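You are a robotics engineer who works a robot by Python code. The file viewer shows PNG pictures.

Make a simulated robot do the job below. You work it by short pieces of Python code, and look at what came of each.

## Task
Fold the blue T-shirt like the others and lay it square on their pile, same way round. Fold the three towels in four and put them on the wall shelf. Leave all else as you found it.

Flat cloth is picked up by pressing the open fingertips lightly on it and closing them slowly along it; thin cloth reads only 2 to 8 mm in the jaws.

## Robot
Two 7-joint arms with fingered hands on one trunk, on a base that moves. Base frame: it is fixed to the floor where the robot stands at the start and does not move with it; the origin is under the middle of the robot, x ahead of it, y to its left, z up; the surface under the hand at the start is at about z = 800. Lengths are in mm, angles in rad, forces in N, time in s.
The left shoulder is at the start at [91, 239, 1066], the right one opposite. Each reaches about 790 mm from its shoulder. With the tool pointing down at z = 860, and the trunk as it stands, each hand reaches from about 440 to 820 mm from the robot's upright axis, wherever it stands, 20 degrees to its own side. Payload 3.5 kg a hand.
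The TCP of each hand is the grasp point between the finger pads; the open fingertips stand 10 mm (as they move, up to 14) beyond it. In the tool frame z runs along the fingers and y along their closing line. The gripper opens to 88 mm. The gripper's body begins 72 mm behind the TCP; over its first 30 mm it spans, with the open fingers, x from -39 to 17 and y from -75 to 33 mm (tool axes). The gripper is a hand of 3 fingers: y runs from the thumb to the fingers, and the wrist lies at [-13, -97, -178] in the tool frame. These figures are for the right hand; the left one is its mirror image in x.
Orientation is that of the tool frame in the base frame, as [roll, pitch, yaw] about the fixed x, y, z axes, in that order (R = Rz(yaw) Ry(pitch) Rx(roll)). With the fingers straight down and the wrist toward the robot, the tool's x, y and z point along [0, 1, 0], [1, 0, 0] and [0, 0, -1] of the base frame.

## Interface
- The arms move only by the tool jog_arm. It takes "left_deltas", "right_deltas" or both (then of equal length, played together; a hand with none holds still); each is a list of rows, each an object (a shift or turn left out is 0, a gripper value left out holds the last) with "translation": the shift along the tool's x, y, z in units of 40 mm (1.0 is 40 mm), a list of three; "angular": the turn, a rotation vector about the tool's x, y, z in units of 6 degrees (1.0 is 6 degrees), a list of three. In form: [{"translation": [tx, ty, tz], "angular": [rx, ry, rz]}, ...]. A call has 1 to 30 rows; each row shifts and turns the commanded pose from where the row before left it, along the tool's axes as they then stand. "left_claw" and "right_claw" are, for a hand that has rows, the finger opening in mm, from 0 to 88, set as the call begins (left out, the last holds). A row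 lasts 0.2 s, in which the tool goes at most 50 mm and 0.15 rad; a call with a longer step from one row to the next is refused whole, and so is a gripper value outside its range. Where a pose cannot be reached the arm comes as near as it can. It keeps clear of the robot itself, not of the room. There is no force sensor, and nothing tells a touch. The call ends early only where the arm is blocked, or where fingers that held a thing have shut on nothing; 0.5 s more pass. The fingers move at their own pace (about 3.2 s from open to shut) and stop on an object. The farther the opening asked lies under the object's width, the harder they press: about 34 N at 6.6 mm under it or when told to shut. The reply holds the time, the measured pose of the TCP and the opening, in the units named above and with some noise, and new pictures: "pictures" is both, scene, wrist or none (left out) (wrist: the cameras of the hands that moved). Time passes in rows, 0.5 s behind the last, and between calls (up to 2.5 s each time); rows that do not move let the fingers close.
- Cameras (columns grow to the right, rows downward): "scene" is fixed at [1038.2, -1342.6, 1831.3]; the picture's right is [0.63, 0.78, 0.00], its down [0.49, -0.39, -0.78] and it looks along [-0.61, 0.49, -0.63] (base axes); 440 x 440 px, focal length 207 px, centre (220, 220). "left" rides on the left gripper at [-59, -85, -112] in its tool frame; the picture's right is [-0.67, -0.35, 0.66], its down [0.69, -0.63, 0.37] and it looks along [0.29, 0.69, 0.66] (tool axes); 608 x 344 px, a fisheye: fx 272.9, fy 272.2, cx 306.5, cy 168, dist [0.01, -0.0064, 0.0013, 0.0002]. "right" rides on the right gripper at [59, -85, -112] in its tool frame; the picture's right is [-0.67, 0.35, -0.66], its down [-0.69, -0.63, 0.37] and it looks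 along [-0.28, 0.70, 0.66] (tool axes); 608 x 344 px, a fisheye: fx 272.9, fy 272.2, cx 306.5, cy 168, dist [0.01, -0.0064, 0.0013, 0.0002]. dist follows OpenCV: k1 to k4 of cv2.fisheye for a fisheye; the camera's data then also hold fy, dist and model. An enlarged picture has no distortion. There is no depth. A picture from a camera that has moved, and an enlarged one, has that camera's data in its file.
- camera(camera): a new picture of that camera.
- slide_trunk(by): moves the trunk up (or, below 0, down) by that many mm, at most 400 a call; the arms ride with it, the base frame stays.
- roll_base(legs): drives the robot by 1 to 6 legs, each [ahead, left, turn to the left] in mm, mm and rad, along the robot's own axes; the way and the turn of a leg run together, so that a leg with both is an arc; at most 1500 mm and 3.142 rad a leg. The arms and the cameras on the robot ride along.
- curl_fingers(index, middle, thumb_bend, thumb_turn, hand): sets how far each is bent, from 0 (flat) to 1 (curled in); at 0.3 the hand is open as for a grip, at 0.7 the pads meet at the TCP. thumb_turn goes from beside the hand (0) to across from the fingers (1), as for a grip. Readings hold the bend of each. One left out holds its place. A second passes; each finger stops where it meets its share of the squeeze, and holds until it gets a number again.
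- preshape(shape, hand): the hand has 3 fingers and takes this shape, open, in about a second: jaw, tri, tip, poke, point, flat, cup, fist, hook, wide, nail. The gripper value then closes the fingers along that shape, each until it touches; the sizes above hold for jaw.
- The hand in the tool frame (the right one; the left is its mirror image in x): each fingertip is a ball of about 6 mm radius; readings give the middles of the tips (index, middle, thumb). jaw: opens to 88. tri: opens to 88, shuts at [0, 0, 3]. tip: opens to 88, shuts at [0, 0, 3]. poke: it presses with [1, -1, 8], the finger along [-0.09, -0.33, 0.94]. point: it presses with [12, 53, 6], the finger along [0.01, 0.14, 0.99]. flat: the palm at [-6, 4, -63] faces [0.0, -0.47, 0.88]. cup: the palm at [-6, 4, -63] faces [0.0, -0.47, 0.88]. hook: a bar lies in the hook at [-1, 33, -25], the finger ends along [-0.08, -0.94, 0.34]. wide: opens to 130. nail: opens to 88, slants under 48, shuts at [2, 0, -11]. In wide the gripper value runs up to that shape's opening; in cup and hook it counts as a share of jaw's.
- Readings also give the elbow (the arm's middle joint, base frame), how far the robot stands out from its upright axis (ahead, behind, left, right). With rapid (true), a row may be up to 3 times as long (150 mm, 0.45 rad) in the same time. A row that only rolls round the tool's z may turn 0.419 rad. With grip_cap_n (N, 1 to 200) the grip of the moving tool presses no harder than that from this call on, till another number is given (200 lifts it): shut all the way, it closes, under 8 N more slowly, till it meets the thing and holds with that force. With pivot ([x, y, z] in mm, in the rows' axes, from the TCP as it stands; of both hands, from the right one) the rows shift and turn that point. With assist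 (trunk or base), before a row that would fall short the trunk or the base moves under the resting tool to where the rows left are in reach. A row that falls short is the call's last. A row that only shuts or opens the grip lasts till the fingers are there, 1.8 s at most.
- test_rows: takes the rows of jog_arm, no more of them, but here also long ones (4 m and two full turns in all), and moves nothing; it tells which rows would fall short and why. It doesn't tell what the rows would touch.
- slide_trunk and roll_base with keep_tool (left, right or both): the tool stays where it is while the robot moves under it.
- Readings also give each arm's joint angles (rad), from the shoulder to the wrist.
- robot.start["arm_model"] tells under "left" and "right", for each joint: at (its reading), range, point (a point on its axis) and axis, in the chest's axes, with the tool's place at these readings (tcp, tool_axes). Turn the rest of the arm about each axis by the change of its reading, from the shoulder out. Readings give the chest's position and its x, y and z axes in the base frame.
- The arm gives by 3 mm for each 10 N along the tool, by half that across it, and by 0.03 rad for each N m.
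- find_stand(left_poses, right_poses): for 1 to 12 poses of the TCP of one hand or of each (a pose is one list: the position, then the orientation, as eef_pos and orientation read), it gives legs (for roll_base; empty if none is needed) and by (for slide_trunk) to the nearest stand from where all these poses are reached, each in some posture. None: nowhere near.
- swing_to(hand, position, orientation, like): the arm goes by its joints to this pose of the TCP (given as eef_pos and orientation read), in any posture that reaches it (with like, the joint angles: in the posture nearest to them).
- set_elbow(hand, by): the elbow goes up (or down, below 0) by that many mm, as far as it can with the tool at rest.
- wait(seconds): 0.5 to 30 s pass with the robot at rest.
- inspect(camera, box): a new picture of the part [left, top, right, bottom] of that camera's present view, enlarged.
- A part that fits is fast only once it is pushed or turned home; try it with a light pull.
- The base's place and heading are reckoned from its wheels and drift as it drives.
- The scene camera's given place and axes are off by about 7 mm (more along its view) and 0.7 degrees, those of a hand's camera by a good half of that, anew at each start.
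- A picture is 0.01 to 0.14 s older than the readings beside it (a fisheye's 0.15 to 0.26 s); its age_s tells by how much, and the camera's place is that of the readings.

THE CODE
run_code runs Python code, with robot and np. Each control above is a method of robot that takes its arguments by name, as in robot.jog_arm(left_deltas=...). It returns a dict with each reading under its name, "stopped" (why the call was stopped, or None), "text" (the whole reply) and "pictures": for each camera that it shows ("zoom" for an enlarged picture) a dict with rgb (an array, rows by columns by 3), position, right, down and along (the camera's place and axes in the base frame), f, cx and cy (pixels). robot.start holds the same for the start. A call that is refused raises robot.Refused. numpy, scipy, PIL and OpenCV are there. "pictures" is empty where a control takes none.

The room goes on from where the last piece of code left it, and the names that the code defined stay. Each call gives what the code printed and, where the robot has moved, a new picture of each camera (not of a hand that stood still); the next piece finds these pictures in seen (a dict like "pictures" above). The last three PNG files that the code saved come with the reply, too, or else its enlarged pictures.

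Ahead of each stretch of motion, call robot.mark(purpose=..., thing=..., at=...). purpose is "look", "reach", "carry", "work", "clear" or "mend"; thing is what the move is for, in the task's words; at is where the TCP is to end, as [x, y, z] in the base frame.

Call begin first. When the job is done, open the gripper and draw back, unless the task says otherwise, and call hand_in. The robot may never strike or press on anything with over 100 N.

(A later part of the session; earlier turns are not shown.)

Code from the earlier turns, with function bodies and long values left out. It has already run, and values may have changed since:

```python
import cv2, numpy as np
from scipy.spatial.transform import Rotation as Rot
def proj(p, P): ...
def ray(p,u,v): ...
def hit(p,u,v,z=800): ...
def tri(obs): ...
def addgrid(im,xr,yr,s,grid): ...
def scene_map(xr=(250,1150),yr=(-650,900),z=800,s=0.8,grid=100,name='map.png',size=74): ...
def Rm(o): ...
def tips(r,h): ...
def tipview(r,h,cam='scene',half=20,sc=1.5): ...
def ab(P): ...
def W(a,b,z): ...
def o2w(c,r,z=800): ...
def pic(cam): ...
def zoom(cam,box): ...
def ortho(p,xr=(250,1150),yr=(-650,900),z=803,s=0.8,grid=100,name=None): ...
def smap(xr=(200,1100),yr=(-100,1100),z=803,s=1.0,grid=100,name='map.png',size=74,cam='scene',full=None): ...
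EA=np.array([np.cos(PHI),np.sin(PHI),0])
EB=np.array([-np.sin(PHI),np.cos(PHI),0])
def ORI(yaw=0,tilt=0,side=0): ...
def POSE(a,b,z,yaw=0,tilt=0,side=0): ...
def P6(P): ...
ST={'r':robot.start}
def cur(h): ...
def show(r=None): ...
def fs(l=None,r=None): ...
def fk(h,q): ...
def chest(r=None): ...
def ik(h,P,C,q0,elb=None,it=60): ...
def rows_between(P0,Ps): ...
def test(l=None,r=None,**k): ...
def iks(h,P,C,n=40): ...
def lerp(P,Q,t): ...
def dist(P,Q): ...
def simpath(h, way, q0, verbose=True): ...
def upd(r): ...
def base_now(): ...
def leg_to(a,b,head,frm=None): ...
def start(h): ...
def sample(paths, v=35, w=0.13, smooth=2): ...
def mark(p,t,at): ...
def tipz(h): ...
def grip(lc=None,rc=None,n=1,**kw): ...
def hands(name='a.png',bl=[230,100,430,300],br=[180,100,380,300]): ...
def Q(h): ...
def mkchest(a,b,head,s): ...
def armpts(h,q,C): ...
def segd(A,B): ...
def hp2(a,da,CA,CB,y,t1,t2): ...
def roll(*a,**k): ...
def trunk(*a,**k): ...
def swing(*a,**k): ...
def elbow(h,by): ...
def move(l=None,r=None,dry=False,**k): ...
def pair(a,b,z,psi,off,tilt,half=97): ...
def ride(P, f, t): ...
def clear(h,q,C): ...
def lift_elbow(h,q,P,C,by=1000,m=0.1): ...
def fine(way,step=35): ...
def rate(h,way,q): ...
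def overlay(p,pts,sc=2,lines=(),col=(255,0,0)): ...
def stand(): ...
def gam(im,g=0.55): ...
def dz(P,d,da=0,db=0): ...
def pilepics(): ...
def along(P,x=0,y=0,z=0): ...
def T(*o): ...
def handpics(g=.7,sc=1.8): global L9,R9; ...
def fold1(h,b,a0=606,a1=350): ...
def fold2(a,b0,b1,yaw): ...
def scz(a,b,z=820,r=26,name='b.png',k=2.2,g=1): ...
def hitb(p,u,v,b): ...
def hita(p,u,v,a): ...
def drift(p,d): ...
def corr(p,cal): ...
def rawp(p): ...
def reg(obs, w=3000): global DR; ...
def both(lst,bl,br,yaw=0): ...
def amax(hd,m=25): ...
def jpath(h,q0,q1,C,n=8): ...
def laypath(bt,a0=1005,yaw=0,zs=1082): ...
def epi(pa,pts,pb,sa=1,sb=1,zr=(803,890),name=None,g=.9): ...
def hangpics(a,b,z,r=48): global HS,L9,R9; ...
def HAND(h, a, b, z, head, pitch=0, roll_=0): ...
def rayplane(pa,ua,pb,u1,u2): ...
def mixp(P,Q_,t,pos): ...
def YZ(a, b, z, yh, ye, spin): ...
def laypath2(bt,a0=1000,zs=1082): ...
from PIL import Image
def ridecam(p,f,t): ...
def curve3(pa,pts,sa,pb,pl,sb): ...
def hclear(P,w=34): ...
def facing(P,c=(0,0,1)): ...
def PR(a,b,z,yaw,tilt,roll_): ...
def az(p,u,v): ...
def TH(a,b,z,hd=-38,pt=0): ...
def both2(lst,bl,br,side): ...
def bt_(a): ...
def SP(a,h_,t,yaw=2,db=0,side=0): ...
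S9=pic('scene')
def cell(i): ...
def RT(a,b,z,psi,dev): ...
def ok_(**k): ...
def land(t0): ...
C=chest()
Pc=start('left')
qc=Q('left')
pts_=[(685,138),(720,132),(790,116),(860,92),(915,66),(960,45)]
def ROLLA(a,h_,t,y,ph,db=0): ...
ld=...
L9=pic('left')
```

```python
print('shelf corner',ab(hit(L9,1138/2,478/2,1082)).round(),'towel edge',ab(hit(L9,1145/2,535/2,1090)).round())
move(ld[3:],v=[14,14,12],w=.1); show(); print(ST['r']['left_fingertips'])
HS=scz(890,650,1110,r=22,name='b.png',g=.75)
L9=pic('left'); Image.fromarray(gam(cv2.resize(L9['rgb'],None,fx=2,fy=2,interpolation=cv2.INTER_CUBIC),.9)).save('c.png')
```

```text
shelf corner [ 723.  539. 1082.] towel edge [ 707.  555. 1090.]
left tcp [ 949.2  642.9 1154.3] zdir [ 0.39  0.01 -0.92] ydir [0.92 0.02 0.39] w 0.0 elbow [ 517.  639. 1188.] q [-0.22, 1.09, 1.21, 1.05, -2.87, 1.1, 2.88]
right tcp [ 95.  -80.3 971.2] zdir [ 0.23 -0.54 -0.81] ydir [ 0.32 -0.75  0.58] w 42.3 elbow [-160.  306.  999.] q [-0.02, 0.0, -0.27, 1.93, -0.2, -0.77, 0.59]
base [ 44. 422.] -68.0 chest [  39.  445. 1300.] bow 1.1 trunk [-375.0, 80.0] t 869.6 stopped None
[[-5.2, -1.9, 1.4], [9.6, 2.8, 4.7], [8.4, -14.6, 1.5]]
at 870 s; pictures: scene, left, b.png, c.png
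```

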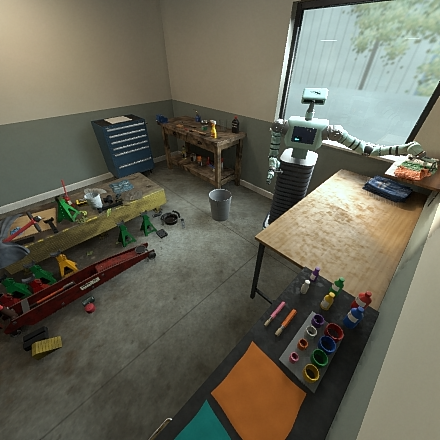

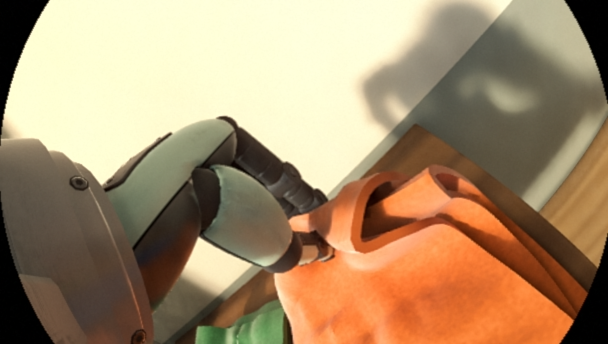

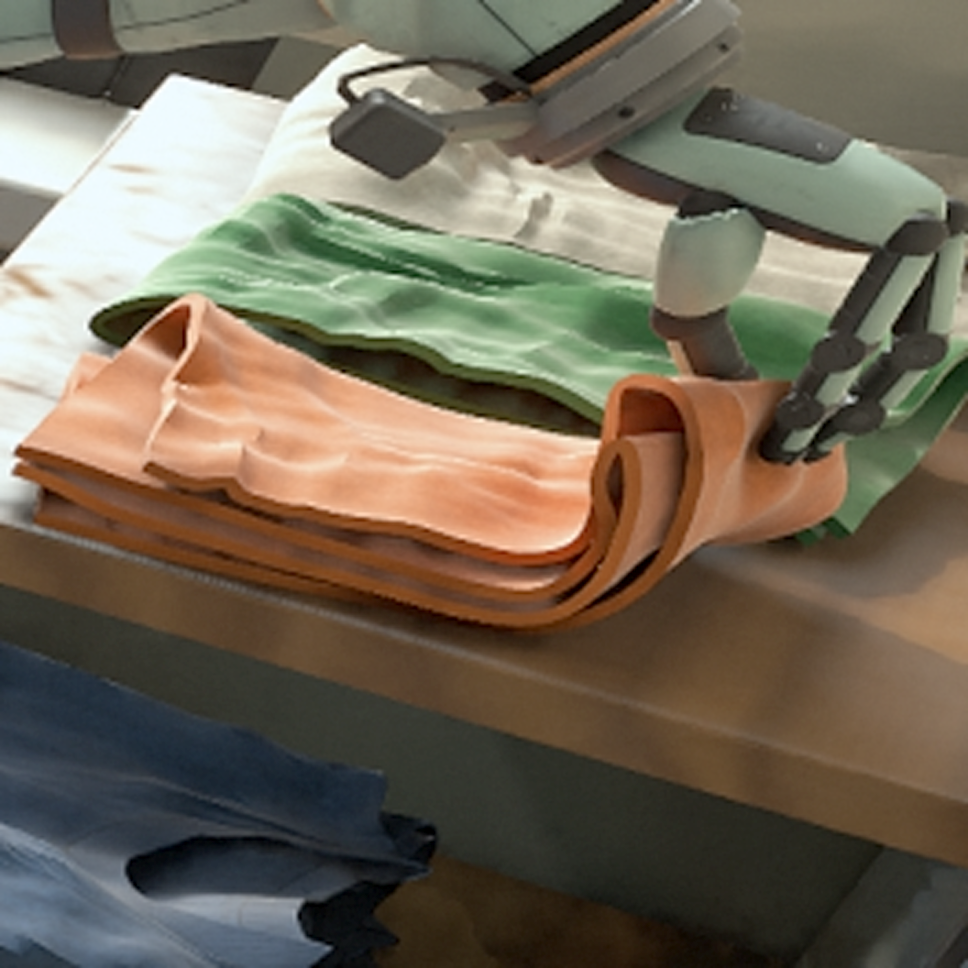

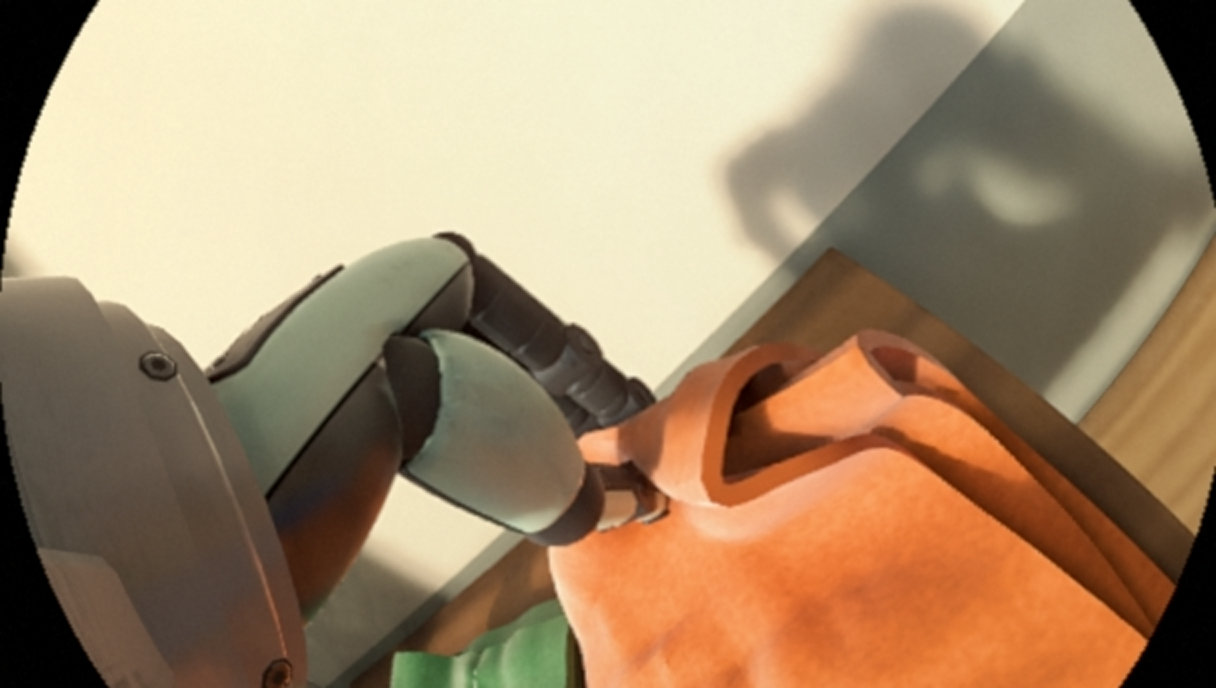

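```python
rel=[SP(962,66,24,0,5),SP(990,64,30,-2,5)]
print(ok_(l=rel,v=[2.5,7],w=.06))
mark('clear','orange towel',rel[-1])
move(rel,v=[2.5,7],w=.06,lc=42,hold=1); show(); print(tipz('left'))
HS=scz(900,650,1110,r=22,name='b.png',g=.75)
L9=pic('left'); Image.fromarray(gam(cv2.resize(L9['rgb'],None,fx=2,fy=2,interpolation=cv2.INTER_CUBIC),.9)).save('c.png')
```

```text
True
left tcp [ 989.5  644.8 1148.1] zdir [ 0.5  -0.02 -0.87] ydir [ 0.87 -0.03  0.5 ] w 42.9 elbow [ 537.  611. 1204.] q [-0.07, 1.16, 1.23, 0.75, -2.68, 0.81, 2.66]
right tcp [ 94.9 -80.4 971.2] zdir [ 0.23 -0.54 -0.81] ydir [ 0.32 -0.75  0.58] w 42.3 elbow [-160.  306.  999.] q [-0.02, 0.0, -0.27, 1.93, -0.2, -0.77, 0.59]
base [ 44. 422.] -68.0 chest [  39.  445. 1300.] bow 1.1 trunk [-375.0, 80.0] t 872.4 stopped None
[[1014.5, 639.3, 1158.4], [1015.2, 653.0, 1159.3], [966.0, 645.7, 1131.9]]
at 872 s; pictures: scene, left, b.png, c.png
```

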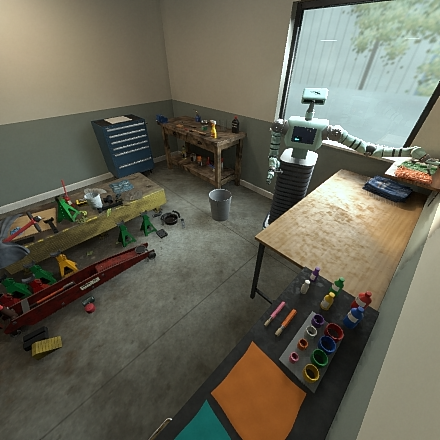

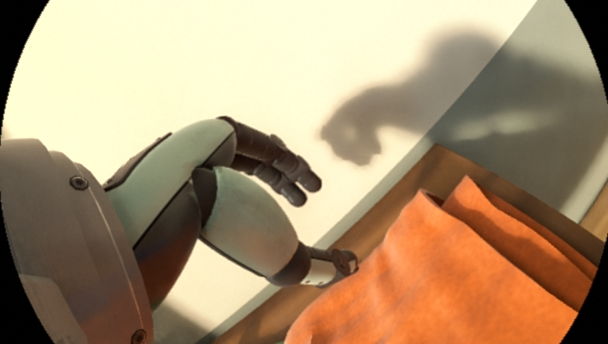

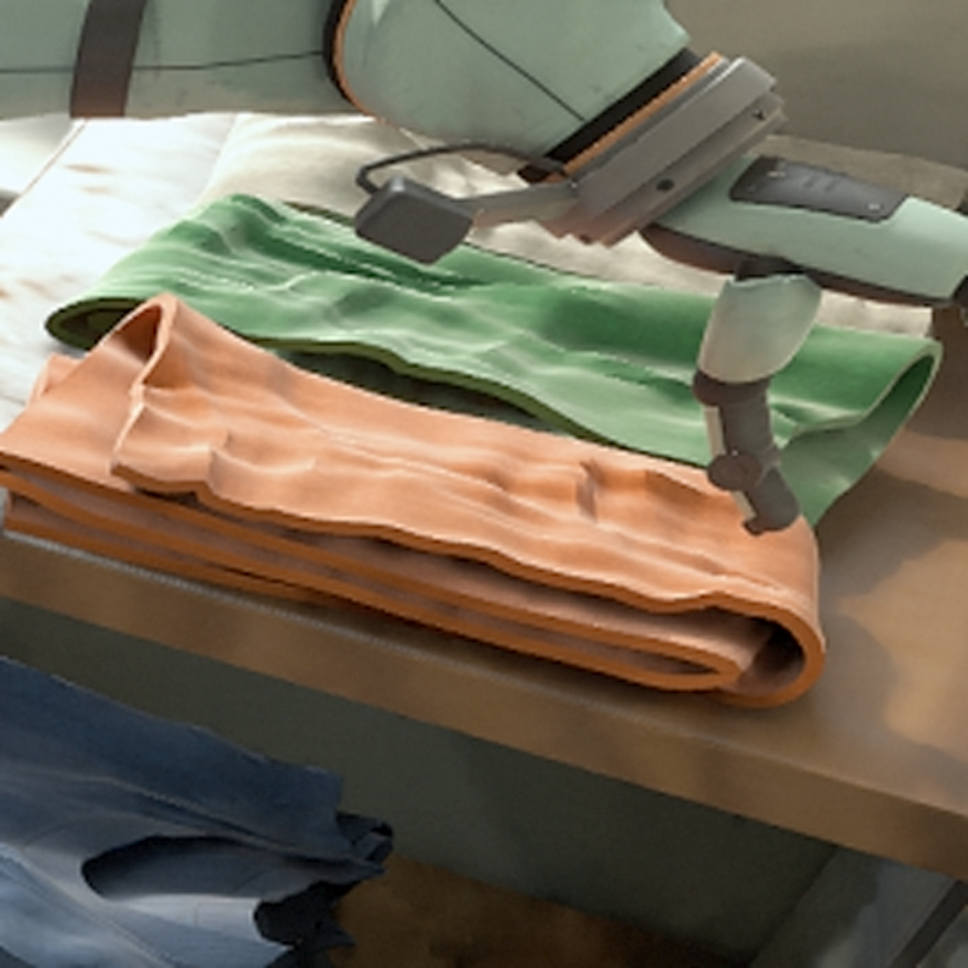

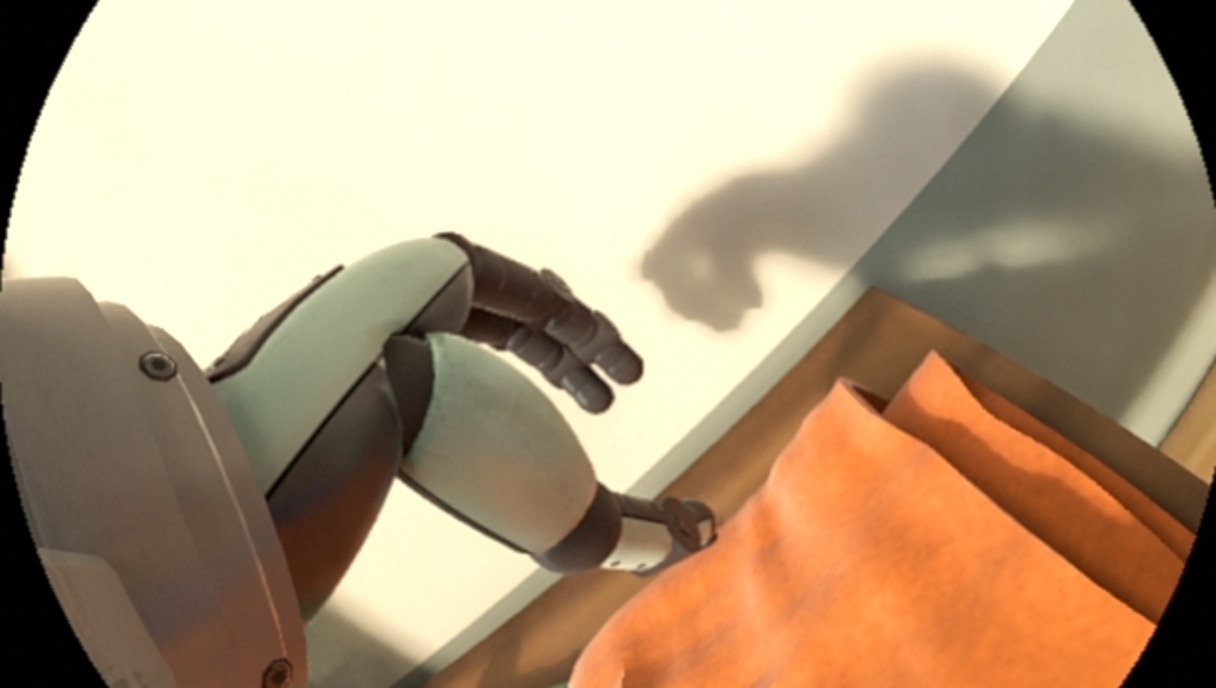

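```python
bk=[SP(982,100,29,-3,4),SP(900,135,27,-8,0),SP(760,150,26,-15,-5)]
print(ok_(l=bk,v=[12,24,26],w=.1))
mark('clear','orange towel',bk[-1])
move(bk,v=[12,24,26],w=.1); show()
HS=scz(860,700,1100,r=24,name='b.png',g=.75)
L9=pic('left'); Image.fromarray(gam(cv2.resize(L9['rgb'],None,fx=2,fy=2,interpolation=cv2.INTER_CUBIC),1)).save('c.png')
H2=scz(800,650,1100,r=11,name='a.png',g=.85)
```

```text
True
left tcp [ 758.3  624.5 1233.6] zdir [ 0.43 -0.11 -0.9 ] ydir [ 0.87 -0.23  0.44] w 42.9 elbow [ 400.  736. 1154.] q [-0.65, 0.73, 1.53, 1.96, -2.61, 1.52, 2.8]
right tcp [ 95.1 -79.9 971.5] zdir [ 0.23 -0.54 -0.81] ydir [ 0.32 -0.75  0.58] w 42.3 elbow [-159.  306.  999.] q [-0.02, 0.0, -0.27, 1.93, -0.2, -0.77, 0.59]
base [ 44. 422.] -68.0 chest [  38.  446. 1301.] bow 1.0 trunk [-375.0, 80.0] t 875.6 stopped None
at 876 s; pictures: scene, left, b.png, c.png, a.png
```

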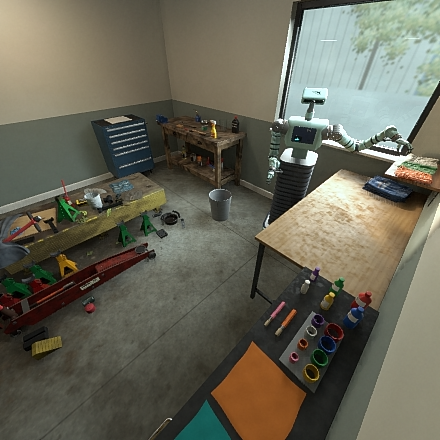

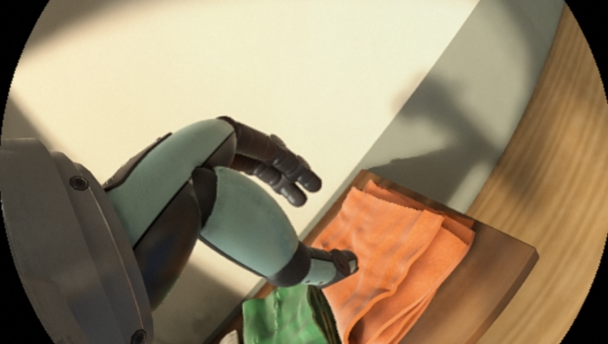

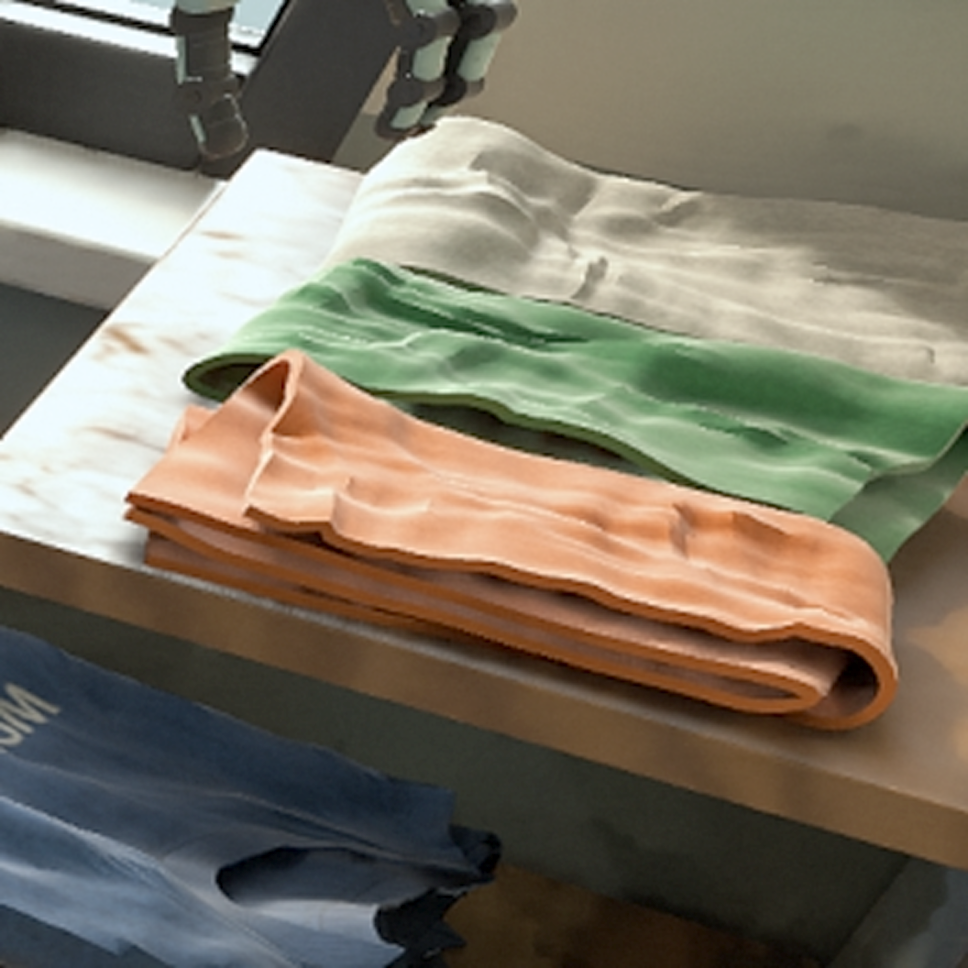

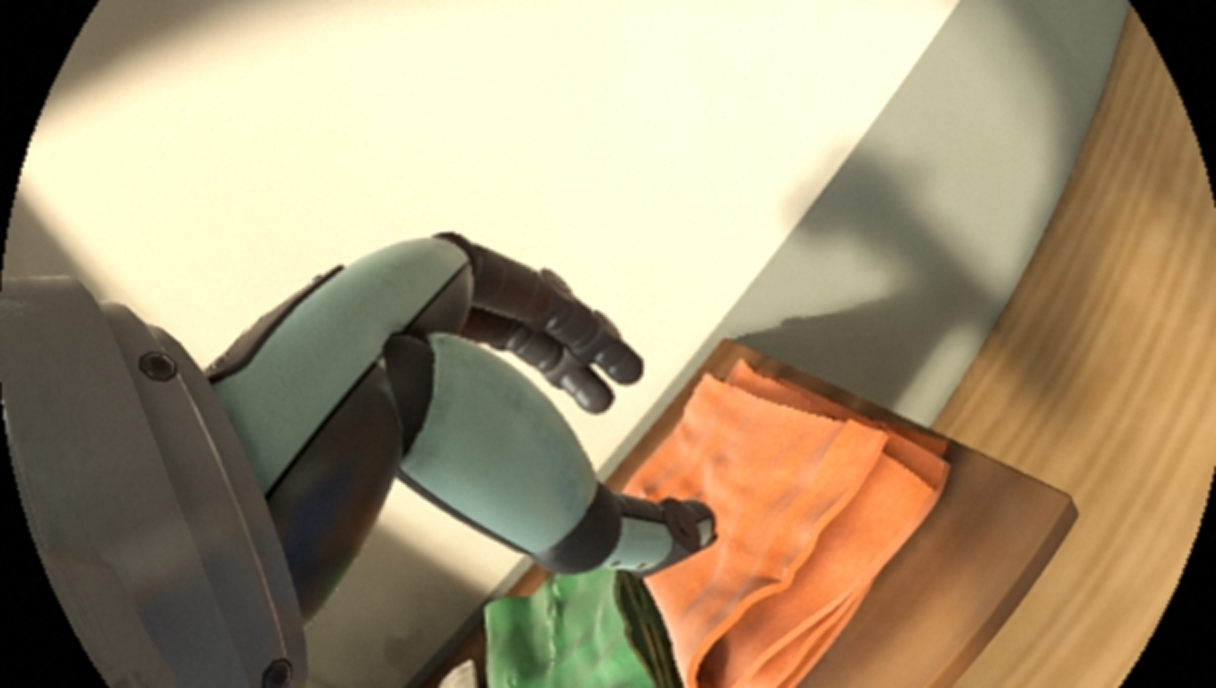

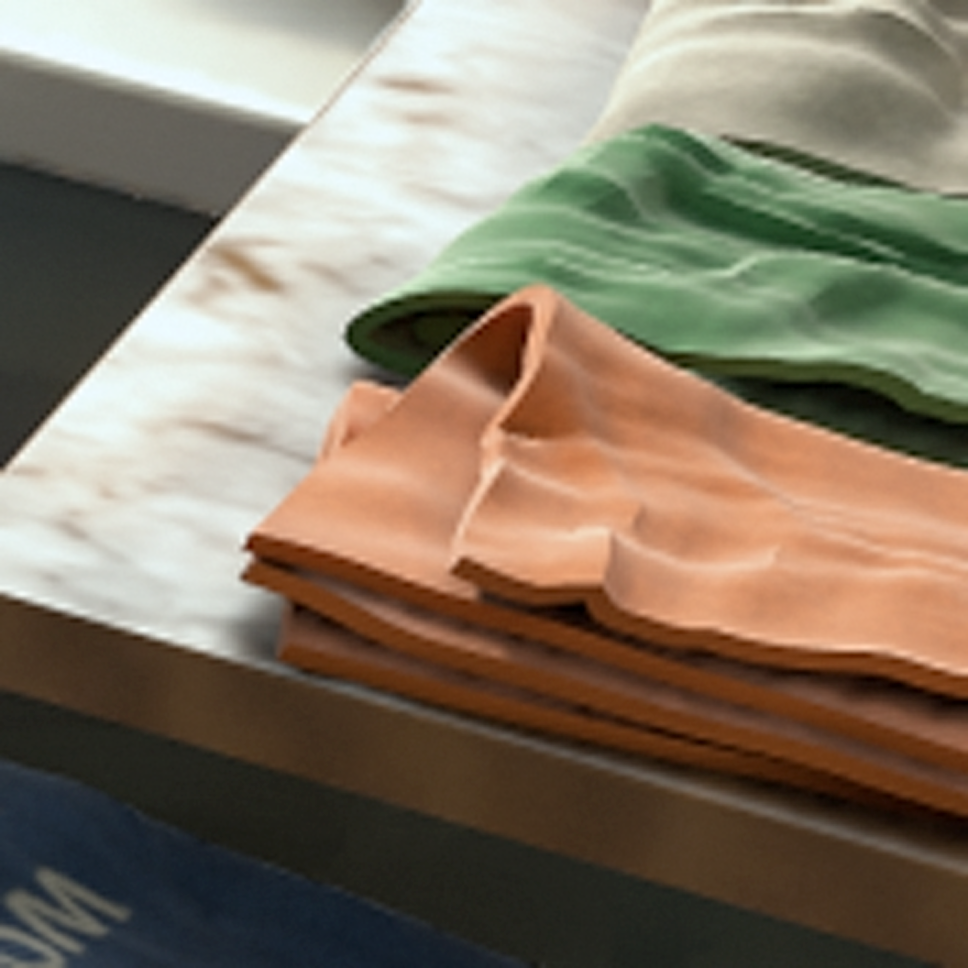

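```python
LZ=zoom('left',[300,155,490,344]); Image.fromarray(gam(cv2.resize(LZ['rgb'],None,fx=1.7,fy=1.7,interpolation=cv2.INTER_CUBIC),1.1)).save('c.png')
s=2.2
print('L1',T((L9,886/2,433/2),(H2,455/s,565/s)))
print('L2',T((L9,948/2,463/2),(H2,248/s,540/s)))
print('L4',T((L9,946/2,441/2),(H2,280/s,652/s)))
print('peak',T((L9,700/2,655/2),(H2,540/s,286/s)))
print('fold outer',T((L9,708/2,373/2),(HS,860/s,645/s)),'inner',T((L9,742/2,360/2),(HS,822/s,688/s)))
print('shelf',[ab(hit(L9,u/2,v/2,1082)).round().tolist() for u,v in [(727,338),(950,437),(1068,493)]])
print('L4 on shelf',ab(hit(L9,946/2,441/2,1087)).round(),'L2',ab(hit(L9,948/2,463/2,1104)).round(),'L1',ab(hit(L9,886/2,433/2,1108)).round())
```

```text
L1 ([806.0, 564.0, 1115.0], 0.3)
L2 ([771.0, 560.0, 1109.0], 0.8)
L4 ([789.0, 548.0, 1094.0], 1.2)
peak ([783.0, 689.0, 1132.0], 1.2)
fold outer ([982.0, 593.0, 1119.0], 0.8) inner ([980.0, 570.0, 1108.0], 2.7)
shelf [[1072.0, 556.0, 1082.0], [800.0, 543.0, 1082.0], [727.0, 539.0, 1082.0]]
L4 on shelf [ 797.  547. 1087.] L2 [ 774.  559. 1104.] L1 [ 813.  563. 1108.]
at 876 s; pictures: c.png
```

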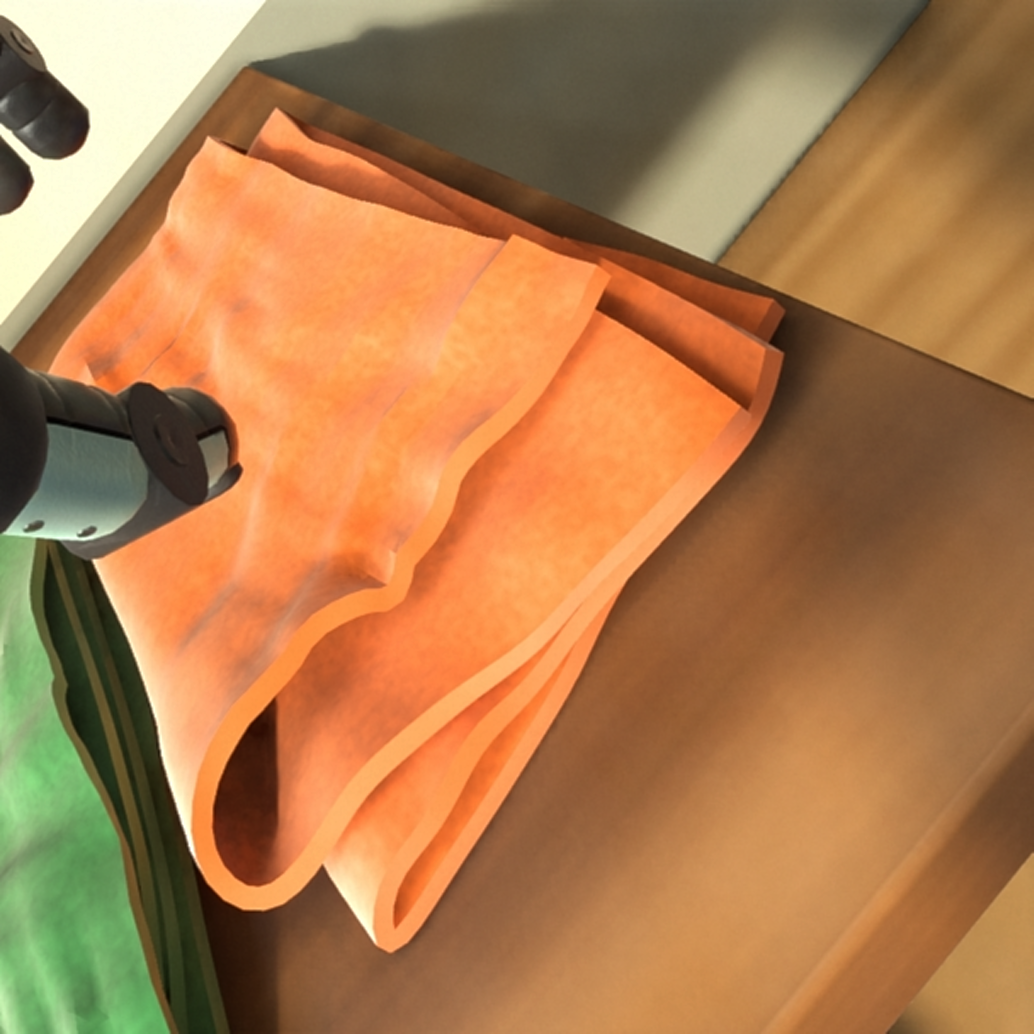

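```python
HW=scz(920,900,1100,r=20,name='b.png',g=.8)
HP=scz(800,740,850,r=24,name='a.png',g=.6)
LW=zoom('left',[170,260,330,344]); Image.fromarray(gam(cv2.resize(LW['rgb'],None,fx=1.7,fy=1.7,interpolation=cv2.INTER_CUBIC),.8)).save('c.png')
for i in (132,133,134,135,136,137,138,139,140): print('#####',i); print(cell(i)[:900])
```

```text
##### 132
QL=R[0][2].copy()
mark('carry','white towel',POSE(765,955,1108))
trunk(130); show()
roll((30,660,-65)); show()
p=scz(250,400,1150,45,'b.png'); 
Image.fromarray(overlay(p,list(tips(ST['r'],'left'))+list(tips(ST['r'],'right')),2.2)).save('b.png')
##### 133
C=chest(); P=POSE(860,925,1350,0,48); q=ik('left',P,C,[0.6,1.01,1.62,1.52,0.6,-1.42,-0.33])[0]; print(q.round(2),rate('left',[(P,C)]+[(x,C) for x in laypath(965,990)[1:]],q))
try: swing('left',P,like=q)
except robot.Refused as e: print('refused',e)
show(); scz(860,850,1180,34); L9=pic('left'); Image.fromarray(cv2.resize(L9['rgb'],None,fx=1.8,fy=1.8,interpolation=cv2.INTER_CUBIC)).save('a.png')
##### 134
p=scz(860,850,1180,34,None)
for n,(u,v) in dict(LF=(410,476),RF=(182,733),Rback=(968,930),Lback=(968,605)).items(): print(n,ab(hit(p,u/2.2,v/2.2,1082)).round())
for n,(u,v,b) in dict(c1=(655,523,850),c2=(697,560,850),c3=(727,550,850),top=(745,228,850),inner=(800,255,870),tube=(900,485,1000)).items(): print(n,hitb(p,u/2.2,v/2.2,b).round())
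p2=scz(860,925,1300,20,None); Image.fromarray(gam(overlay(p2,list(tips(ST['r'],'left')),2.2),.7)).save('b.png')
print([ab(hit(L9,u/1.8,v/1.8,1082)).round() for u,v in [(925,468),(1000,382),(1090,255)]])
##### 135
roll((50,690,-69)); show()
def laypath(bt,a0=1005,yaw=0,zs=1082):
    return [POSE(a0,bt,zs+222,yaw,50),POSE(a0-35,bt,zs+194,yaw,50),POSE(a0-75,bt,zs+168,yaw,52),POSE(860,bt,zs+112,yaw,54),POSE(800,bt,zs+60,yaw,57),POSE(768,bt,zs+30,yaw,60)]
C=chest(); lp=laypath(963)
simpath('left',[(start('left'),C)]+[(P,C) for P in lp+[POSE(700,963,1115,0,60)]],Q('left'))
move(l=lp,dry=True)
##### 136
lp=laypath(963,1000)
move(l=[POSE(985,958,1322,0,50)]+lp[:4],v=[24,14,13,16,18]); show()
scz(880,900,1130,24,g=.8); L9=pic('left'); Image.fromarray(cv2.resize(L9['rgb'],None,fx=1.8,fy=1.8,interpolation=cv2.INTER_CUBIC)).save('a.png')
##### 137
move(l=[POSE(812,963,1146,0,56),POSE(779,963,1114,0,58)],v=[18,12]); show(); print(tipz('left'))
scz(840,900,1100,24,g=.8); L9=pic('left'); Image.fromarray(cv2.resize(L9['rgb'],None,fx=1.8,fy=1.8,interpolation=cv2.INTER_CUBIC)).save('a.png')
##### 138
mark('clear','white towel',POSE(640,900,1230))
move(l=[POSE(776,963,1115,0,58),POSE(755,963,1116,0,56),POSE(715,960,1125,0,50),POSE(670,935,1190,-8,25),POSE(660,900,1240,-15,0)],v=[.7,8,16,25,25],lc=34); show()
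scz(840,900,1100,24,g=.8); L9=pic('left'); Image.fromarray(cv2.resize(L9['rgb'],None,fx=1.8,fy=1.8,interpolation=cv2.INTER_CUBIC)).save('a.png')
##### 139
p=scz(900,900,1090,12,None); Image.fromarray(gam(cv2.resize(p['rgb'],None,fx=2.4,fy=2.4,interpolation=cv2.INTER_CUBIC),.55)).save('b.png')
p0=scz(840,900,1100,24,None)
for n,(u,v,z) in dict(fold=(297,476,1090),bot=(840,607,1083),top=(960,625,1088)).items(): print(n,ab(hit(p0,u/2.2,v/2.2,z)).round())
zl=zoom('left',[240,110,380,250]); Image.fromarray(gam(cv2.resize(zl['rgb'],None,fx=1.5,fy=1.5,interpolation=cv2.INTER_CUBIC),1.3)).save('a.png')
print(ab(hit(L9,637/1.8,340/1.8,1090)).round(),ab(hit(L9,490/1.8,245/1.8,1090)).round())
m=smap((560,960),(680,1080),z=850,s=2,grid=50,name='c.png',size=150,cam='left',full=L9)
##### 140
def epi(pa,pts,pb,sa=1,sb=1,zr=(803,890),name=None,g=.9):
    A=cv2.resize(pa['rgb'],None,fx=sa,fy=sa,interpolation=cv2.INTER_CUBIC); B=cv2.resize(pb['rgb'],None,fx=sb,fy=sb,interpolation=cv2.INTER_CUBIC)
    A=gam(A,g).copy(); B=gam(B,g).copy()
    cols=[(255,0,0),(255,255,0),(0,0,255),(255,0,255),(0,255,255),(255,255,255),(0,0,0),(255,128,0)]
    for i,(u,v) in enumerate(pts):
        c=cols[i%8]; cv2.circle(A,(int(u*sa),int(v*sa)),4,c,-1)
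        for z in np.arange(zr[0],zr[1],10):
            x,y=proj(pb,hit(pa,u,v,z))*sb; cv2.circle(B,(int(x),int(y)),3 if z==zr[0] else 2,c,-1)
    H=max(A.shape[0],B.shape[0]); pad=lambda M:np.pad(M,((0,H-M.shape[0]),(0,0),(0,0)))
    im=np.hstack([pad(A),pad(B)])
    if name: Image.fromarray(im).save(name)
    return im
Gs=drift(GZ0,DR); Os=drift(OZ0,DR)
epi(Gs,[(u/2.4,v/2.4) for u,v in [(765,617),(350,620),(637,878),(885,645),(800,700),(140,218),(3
at 876 s; pictures: b.png, a.png, c.png
```

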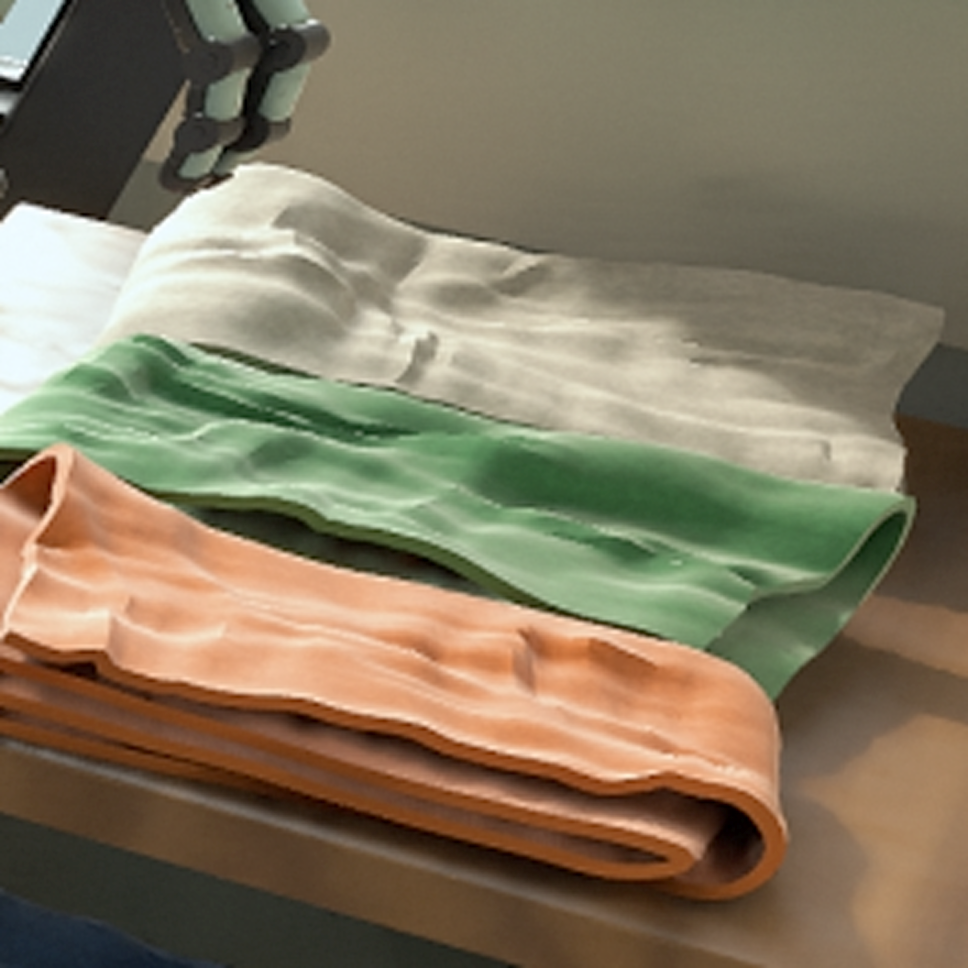

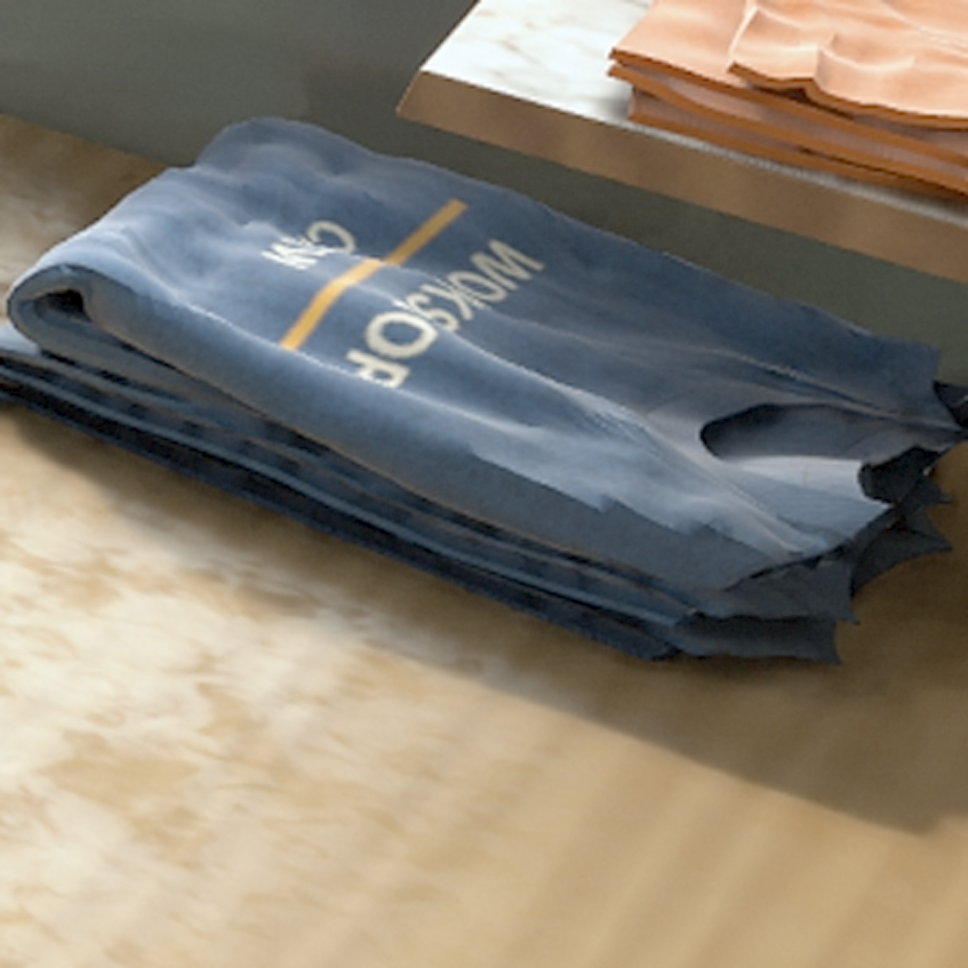

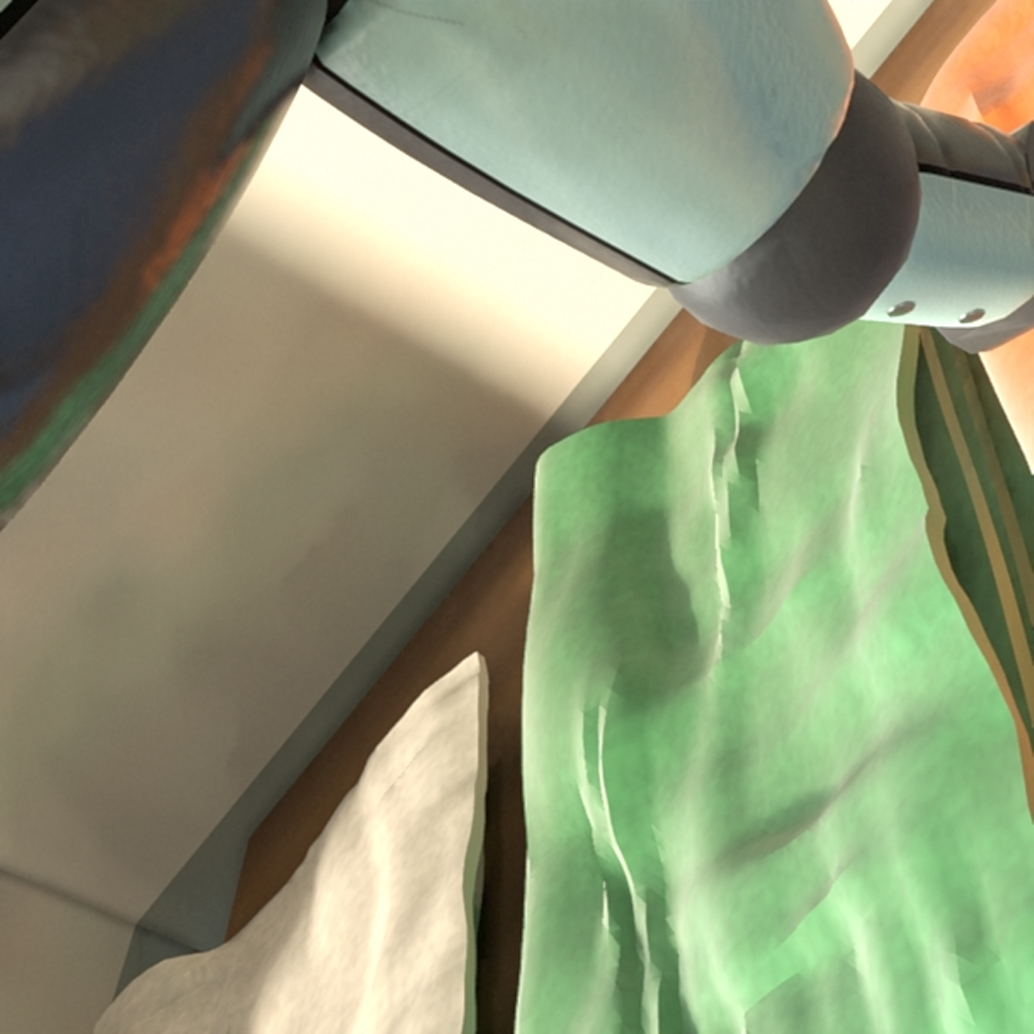

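```python
fin=[POSE(670,545,1232,-26,27),POSE(590,420,1215,-42,28)]
print(ok_(l=fin,v=28,w=.11))
mark('clear','orange towel',fin[-1])
move(fin,v=[28,24],w=.11); show()
S9=pic('scene'); s0=robot.start['pictures']['scene']['rgb']
Image.fromarray(np.hstack([cv2.resize(x,None,fx=1.7,fy=1.7,interpolation=cv2.INTER_CUBIC) for x in (s0,S9['rgb'])])).save('a.png')
Zf=zoom('scene',[350,145,440,235]); Image.fromarray(gam(cv2.resize(Zf['rgb'],None,fx=2.2,fy=2.2,interpolation=cv2.INTER_CUBIC),.75)).save('b.png')
crop=lambda x:cv2.resize(x[250:410,210:390],None,fx=3.6,fy=3.6,interpolation=cv2.INTER_CUBIC)
Image.fromarray(np.hstack([crop(s0),crop(S9['rgb'])])).save('c.png')
```

```text
('10.0', '0.017')
11 rows: left hand would fall short: row 9, 10, 11 (row 9: joint 4, 7 at its end (1 is at the shoulder); short by 18.0 mm and 0.035 rad; the last pose is in reach with the trunk moved by -100.0 mm; with assist the robot looks for a place from which the rows are in reach)

Traceback (most recent call last):
  File "code333", line 4, in <module>
    move(fin,v=[28,24],w=.11); show()
    ~~~~^^^^^^^^^^^^^^^^^^^^^
  File "code45", line 13, in move
    return _move2(l,r,dry=dry,**k)
  File "code38", line 8, in move
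    if not ok: print(b.getvalue()); raise RuntimeError('not in reach; nothing moved')
                                    ^^^^^^^^^^^^^^^^^^^^^^^^^^^^^^^^^^^^^^^^^^^^^^^^^
RuntimeError: not in reach; nothing moved
at 876 s; pictures: scene
```

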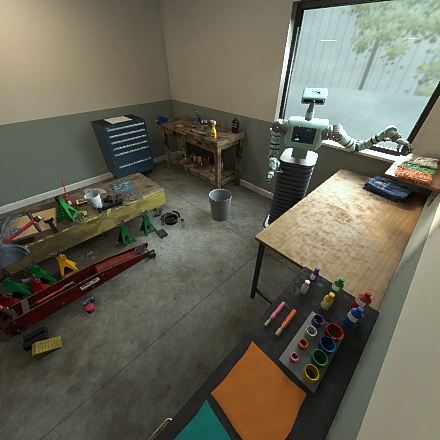

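```python
cands=[[POSE(680,540,1232,-30,26),POSE(625,390,1222,-55,24)],[POSE(690,540,1232,-30,26),POSE(640,400,1225,-52,24)]]
fin=next(c for c in cands if ok_(l=c,v=[28,24],w=.11) is True)
mark('clear','orange towel',fin[-1])
move(fin,v=[28,24],w=.11); show()
S9=pic('scene'); s0=robot.start['pictures']['scene']['rgb']
Image.fromarray(np.hstack([cv2.resize(x,None,fx=1.7,fy=1.7,interpolation=cv2.INTER_CUBIC) for x in (s0,S9['rgb'])])).save('a.png')
Zf=zoom('scene',[350,135,440,225]); Image.fromarray(gam(cv2.resize(Zf['rgb'],None,fx=2.2,fy=2.2,interpolation=cv2.INTER_CUBIC),.75)).save('b.png')
crop=lambda x:cv2.resize(x[250:410,210:390],None,fx=3.6,fy=3.6,interpolation=cv2.INTER_CUBIC)
Image.fromarray(np.hstack([crop(s0),crop(S9['rgb'])])).save('c.png')
```

```text
left tcp [ 623.3  389.3 1223.6] zdir [ 0.24 -0.33 -0.91] ydir [ 0.53 -0.75  0.41] w 42.9 elbow [ 438.  696. 1138.] q [-0.49, 0.8, 1.22, 2.38, -2.38, 1.62, 2.81]
right tcp [ 95.1 -80.7 971.1] zdir [ 0.23 -0.54 -0.81] ydir [ 0.32 -0.75  0.58] w 42.3 elbow [-159.  306.  998.] q [-0.02, 0.0, -0.27, 1.93, -0.2, -0.77, 0.59]
base [ 44. 422.] -68.0 chest [  38.  444. 1300.] bow 1.1 trunk [-375.0, 80.0] t 878.2 stopped None
at 878 s; pictures: scene, left, a.png, b.png, c.png
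```

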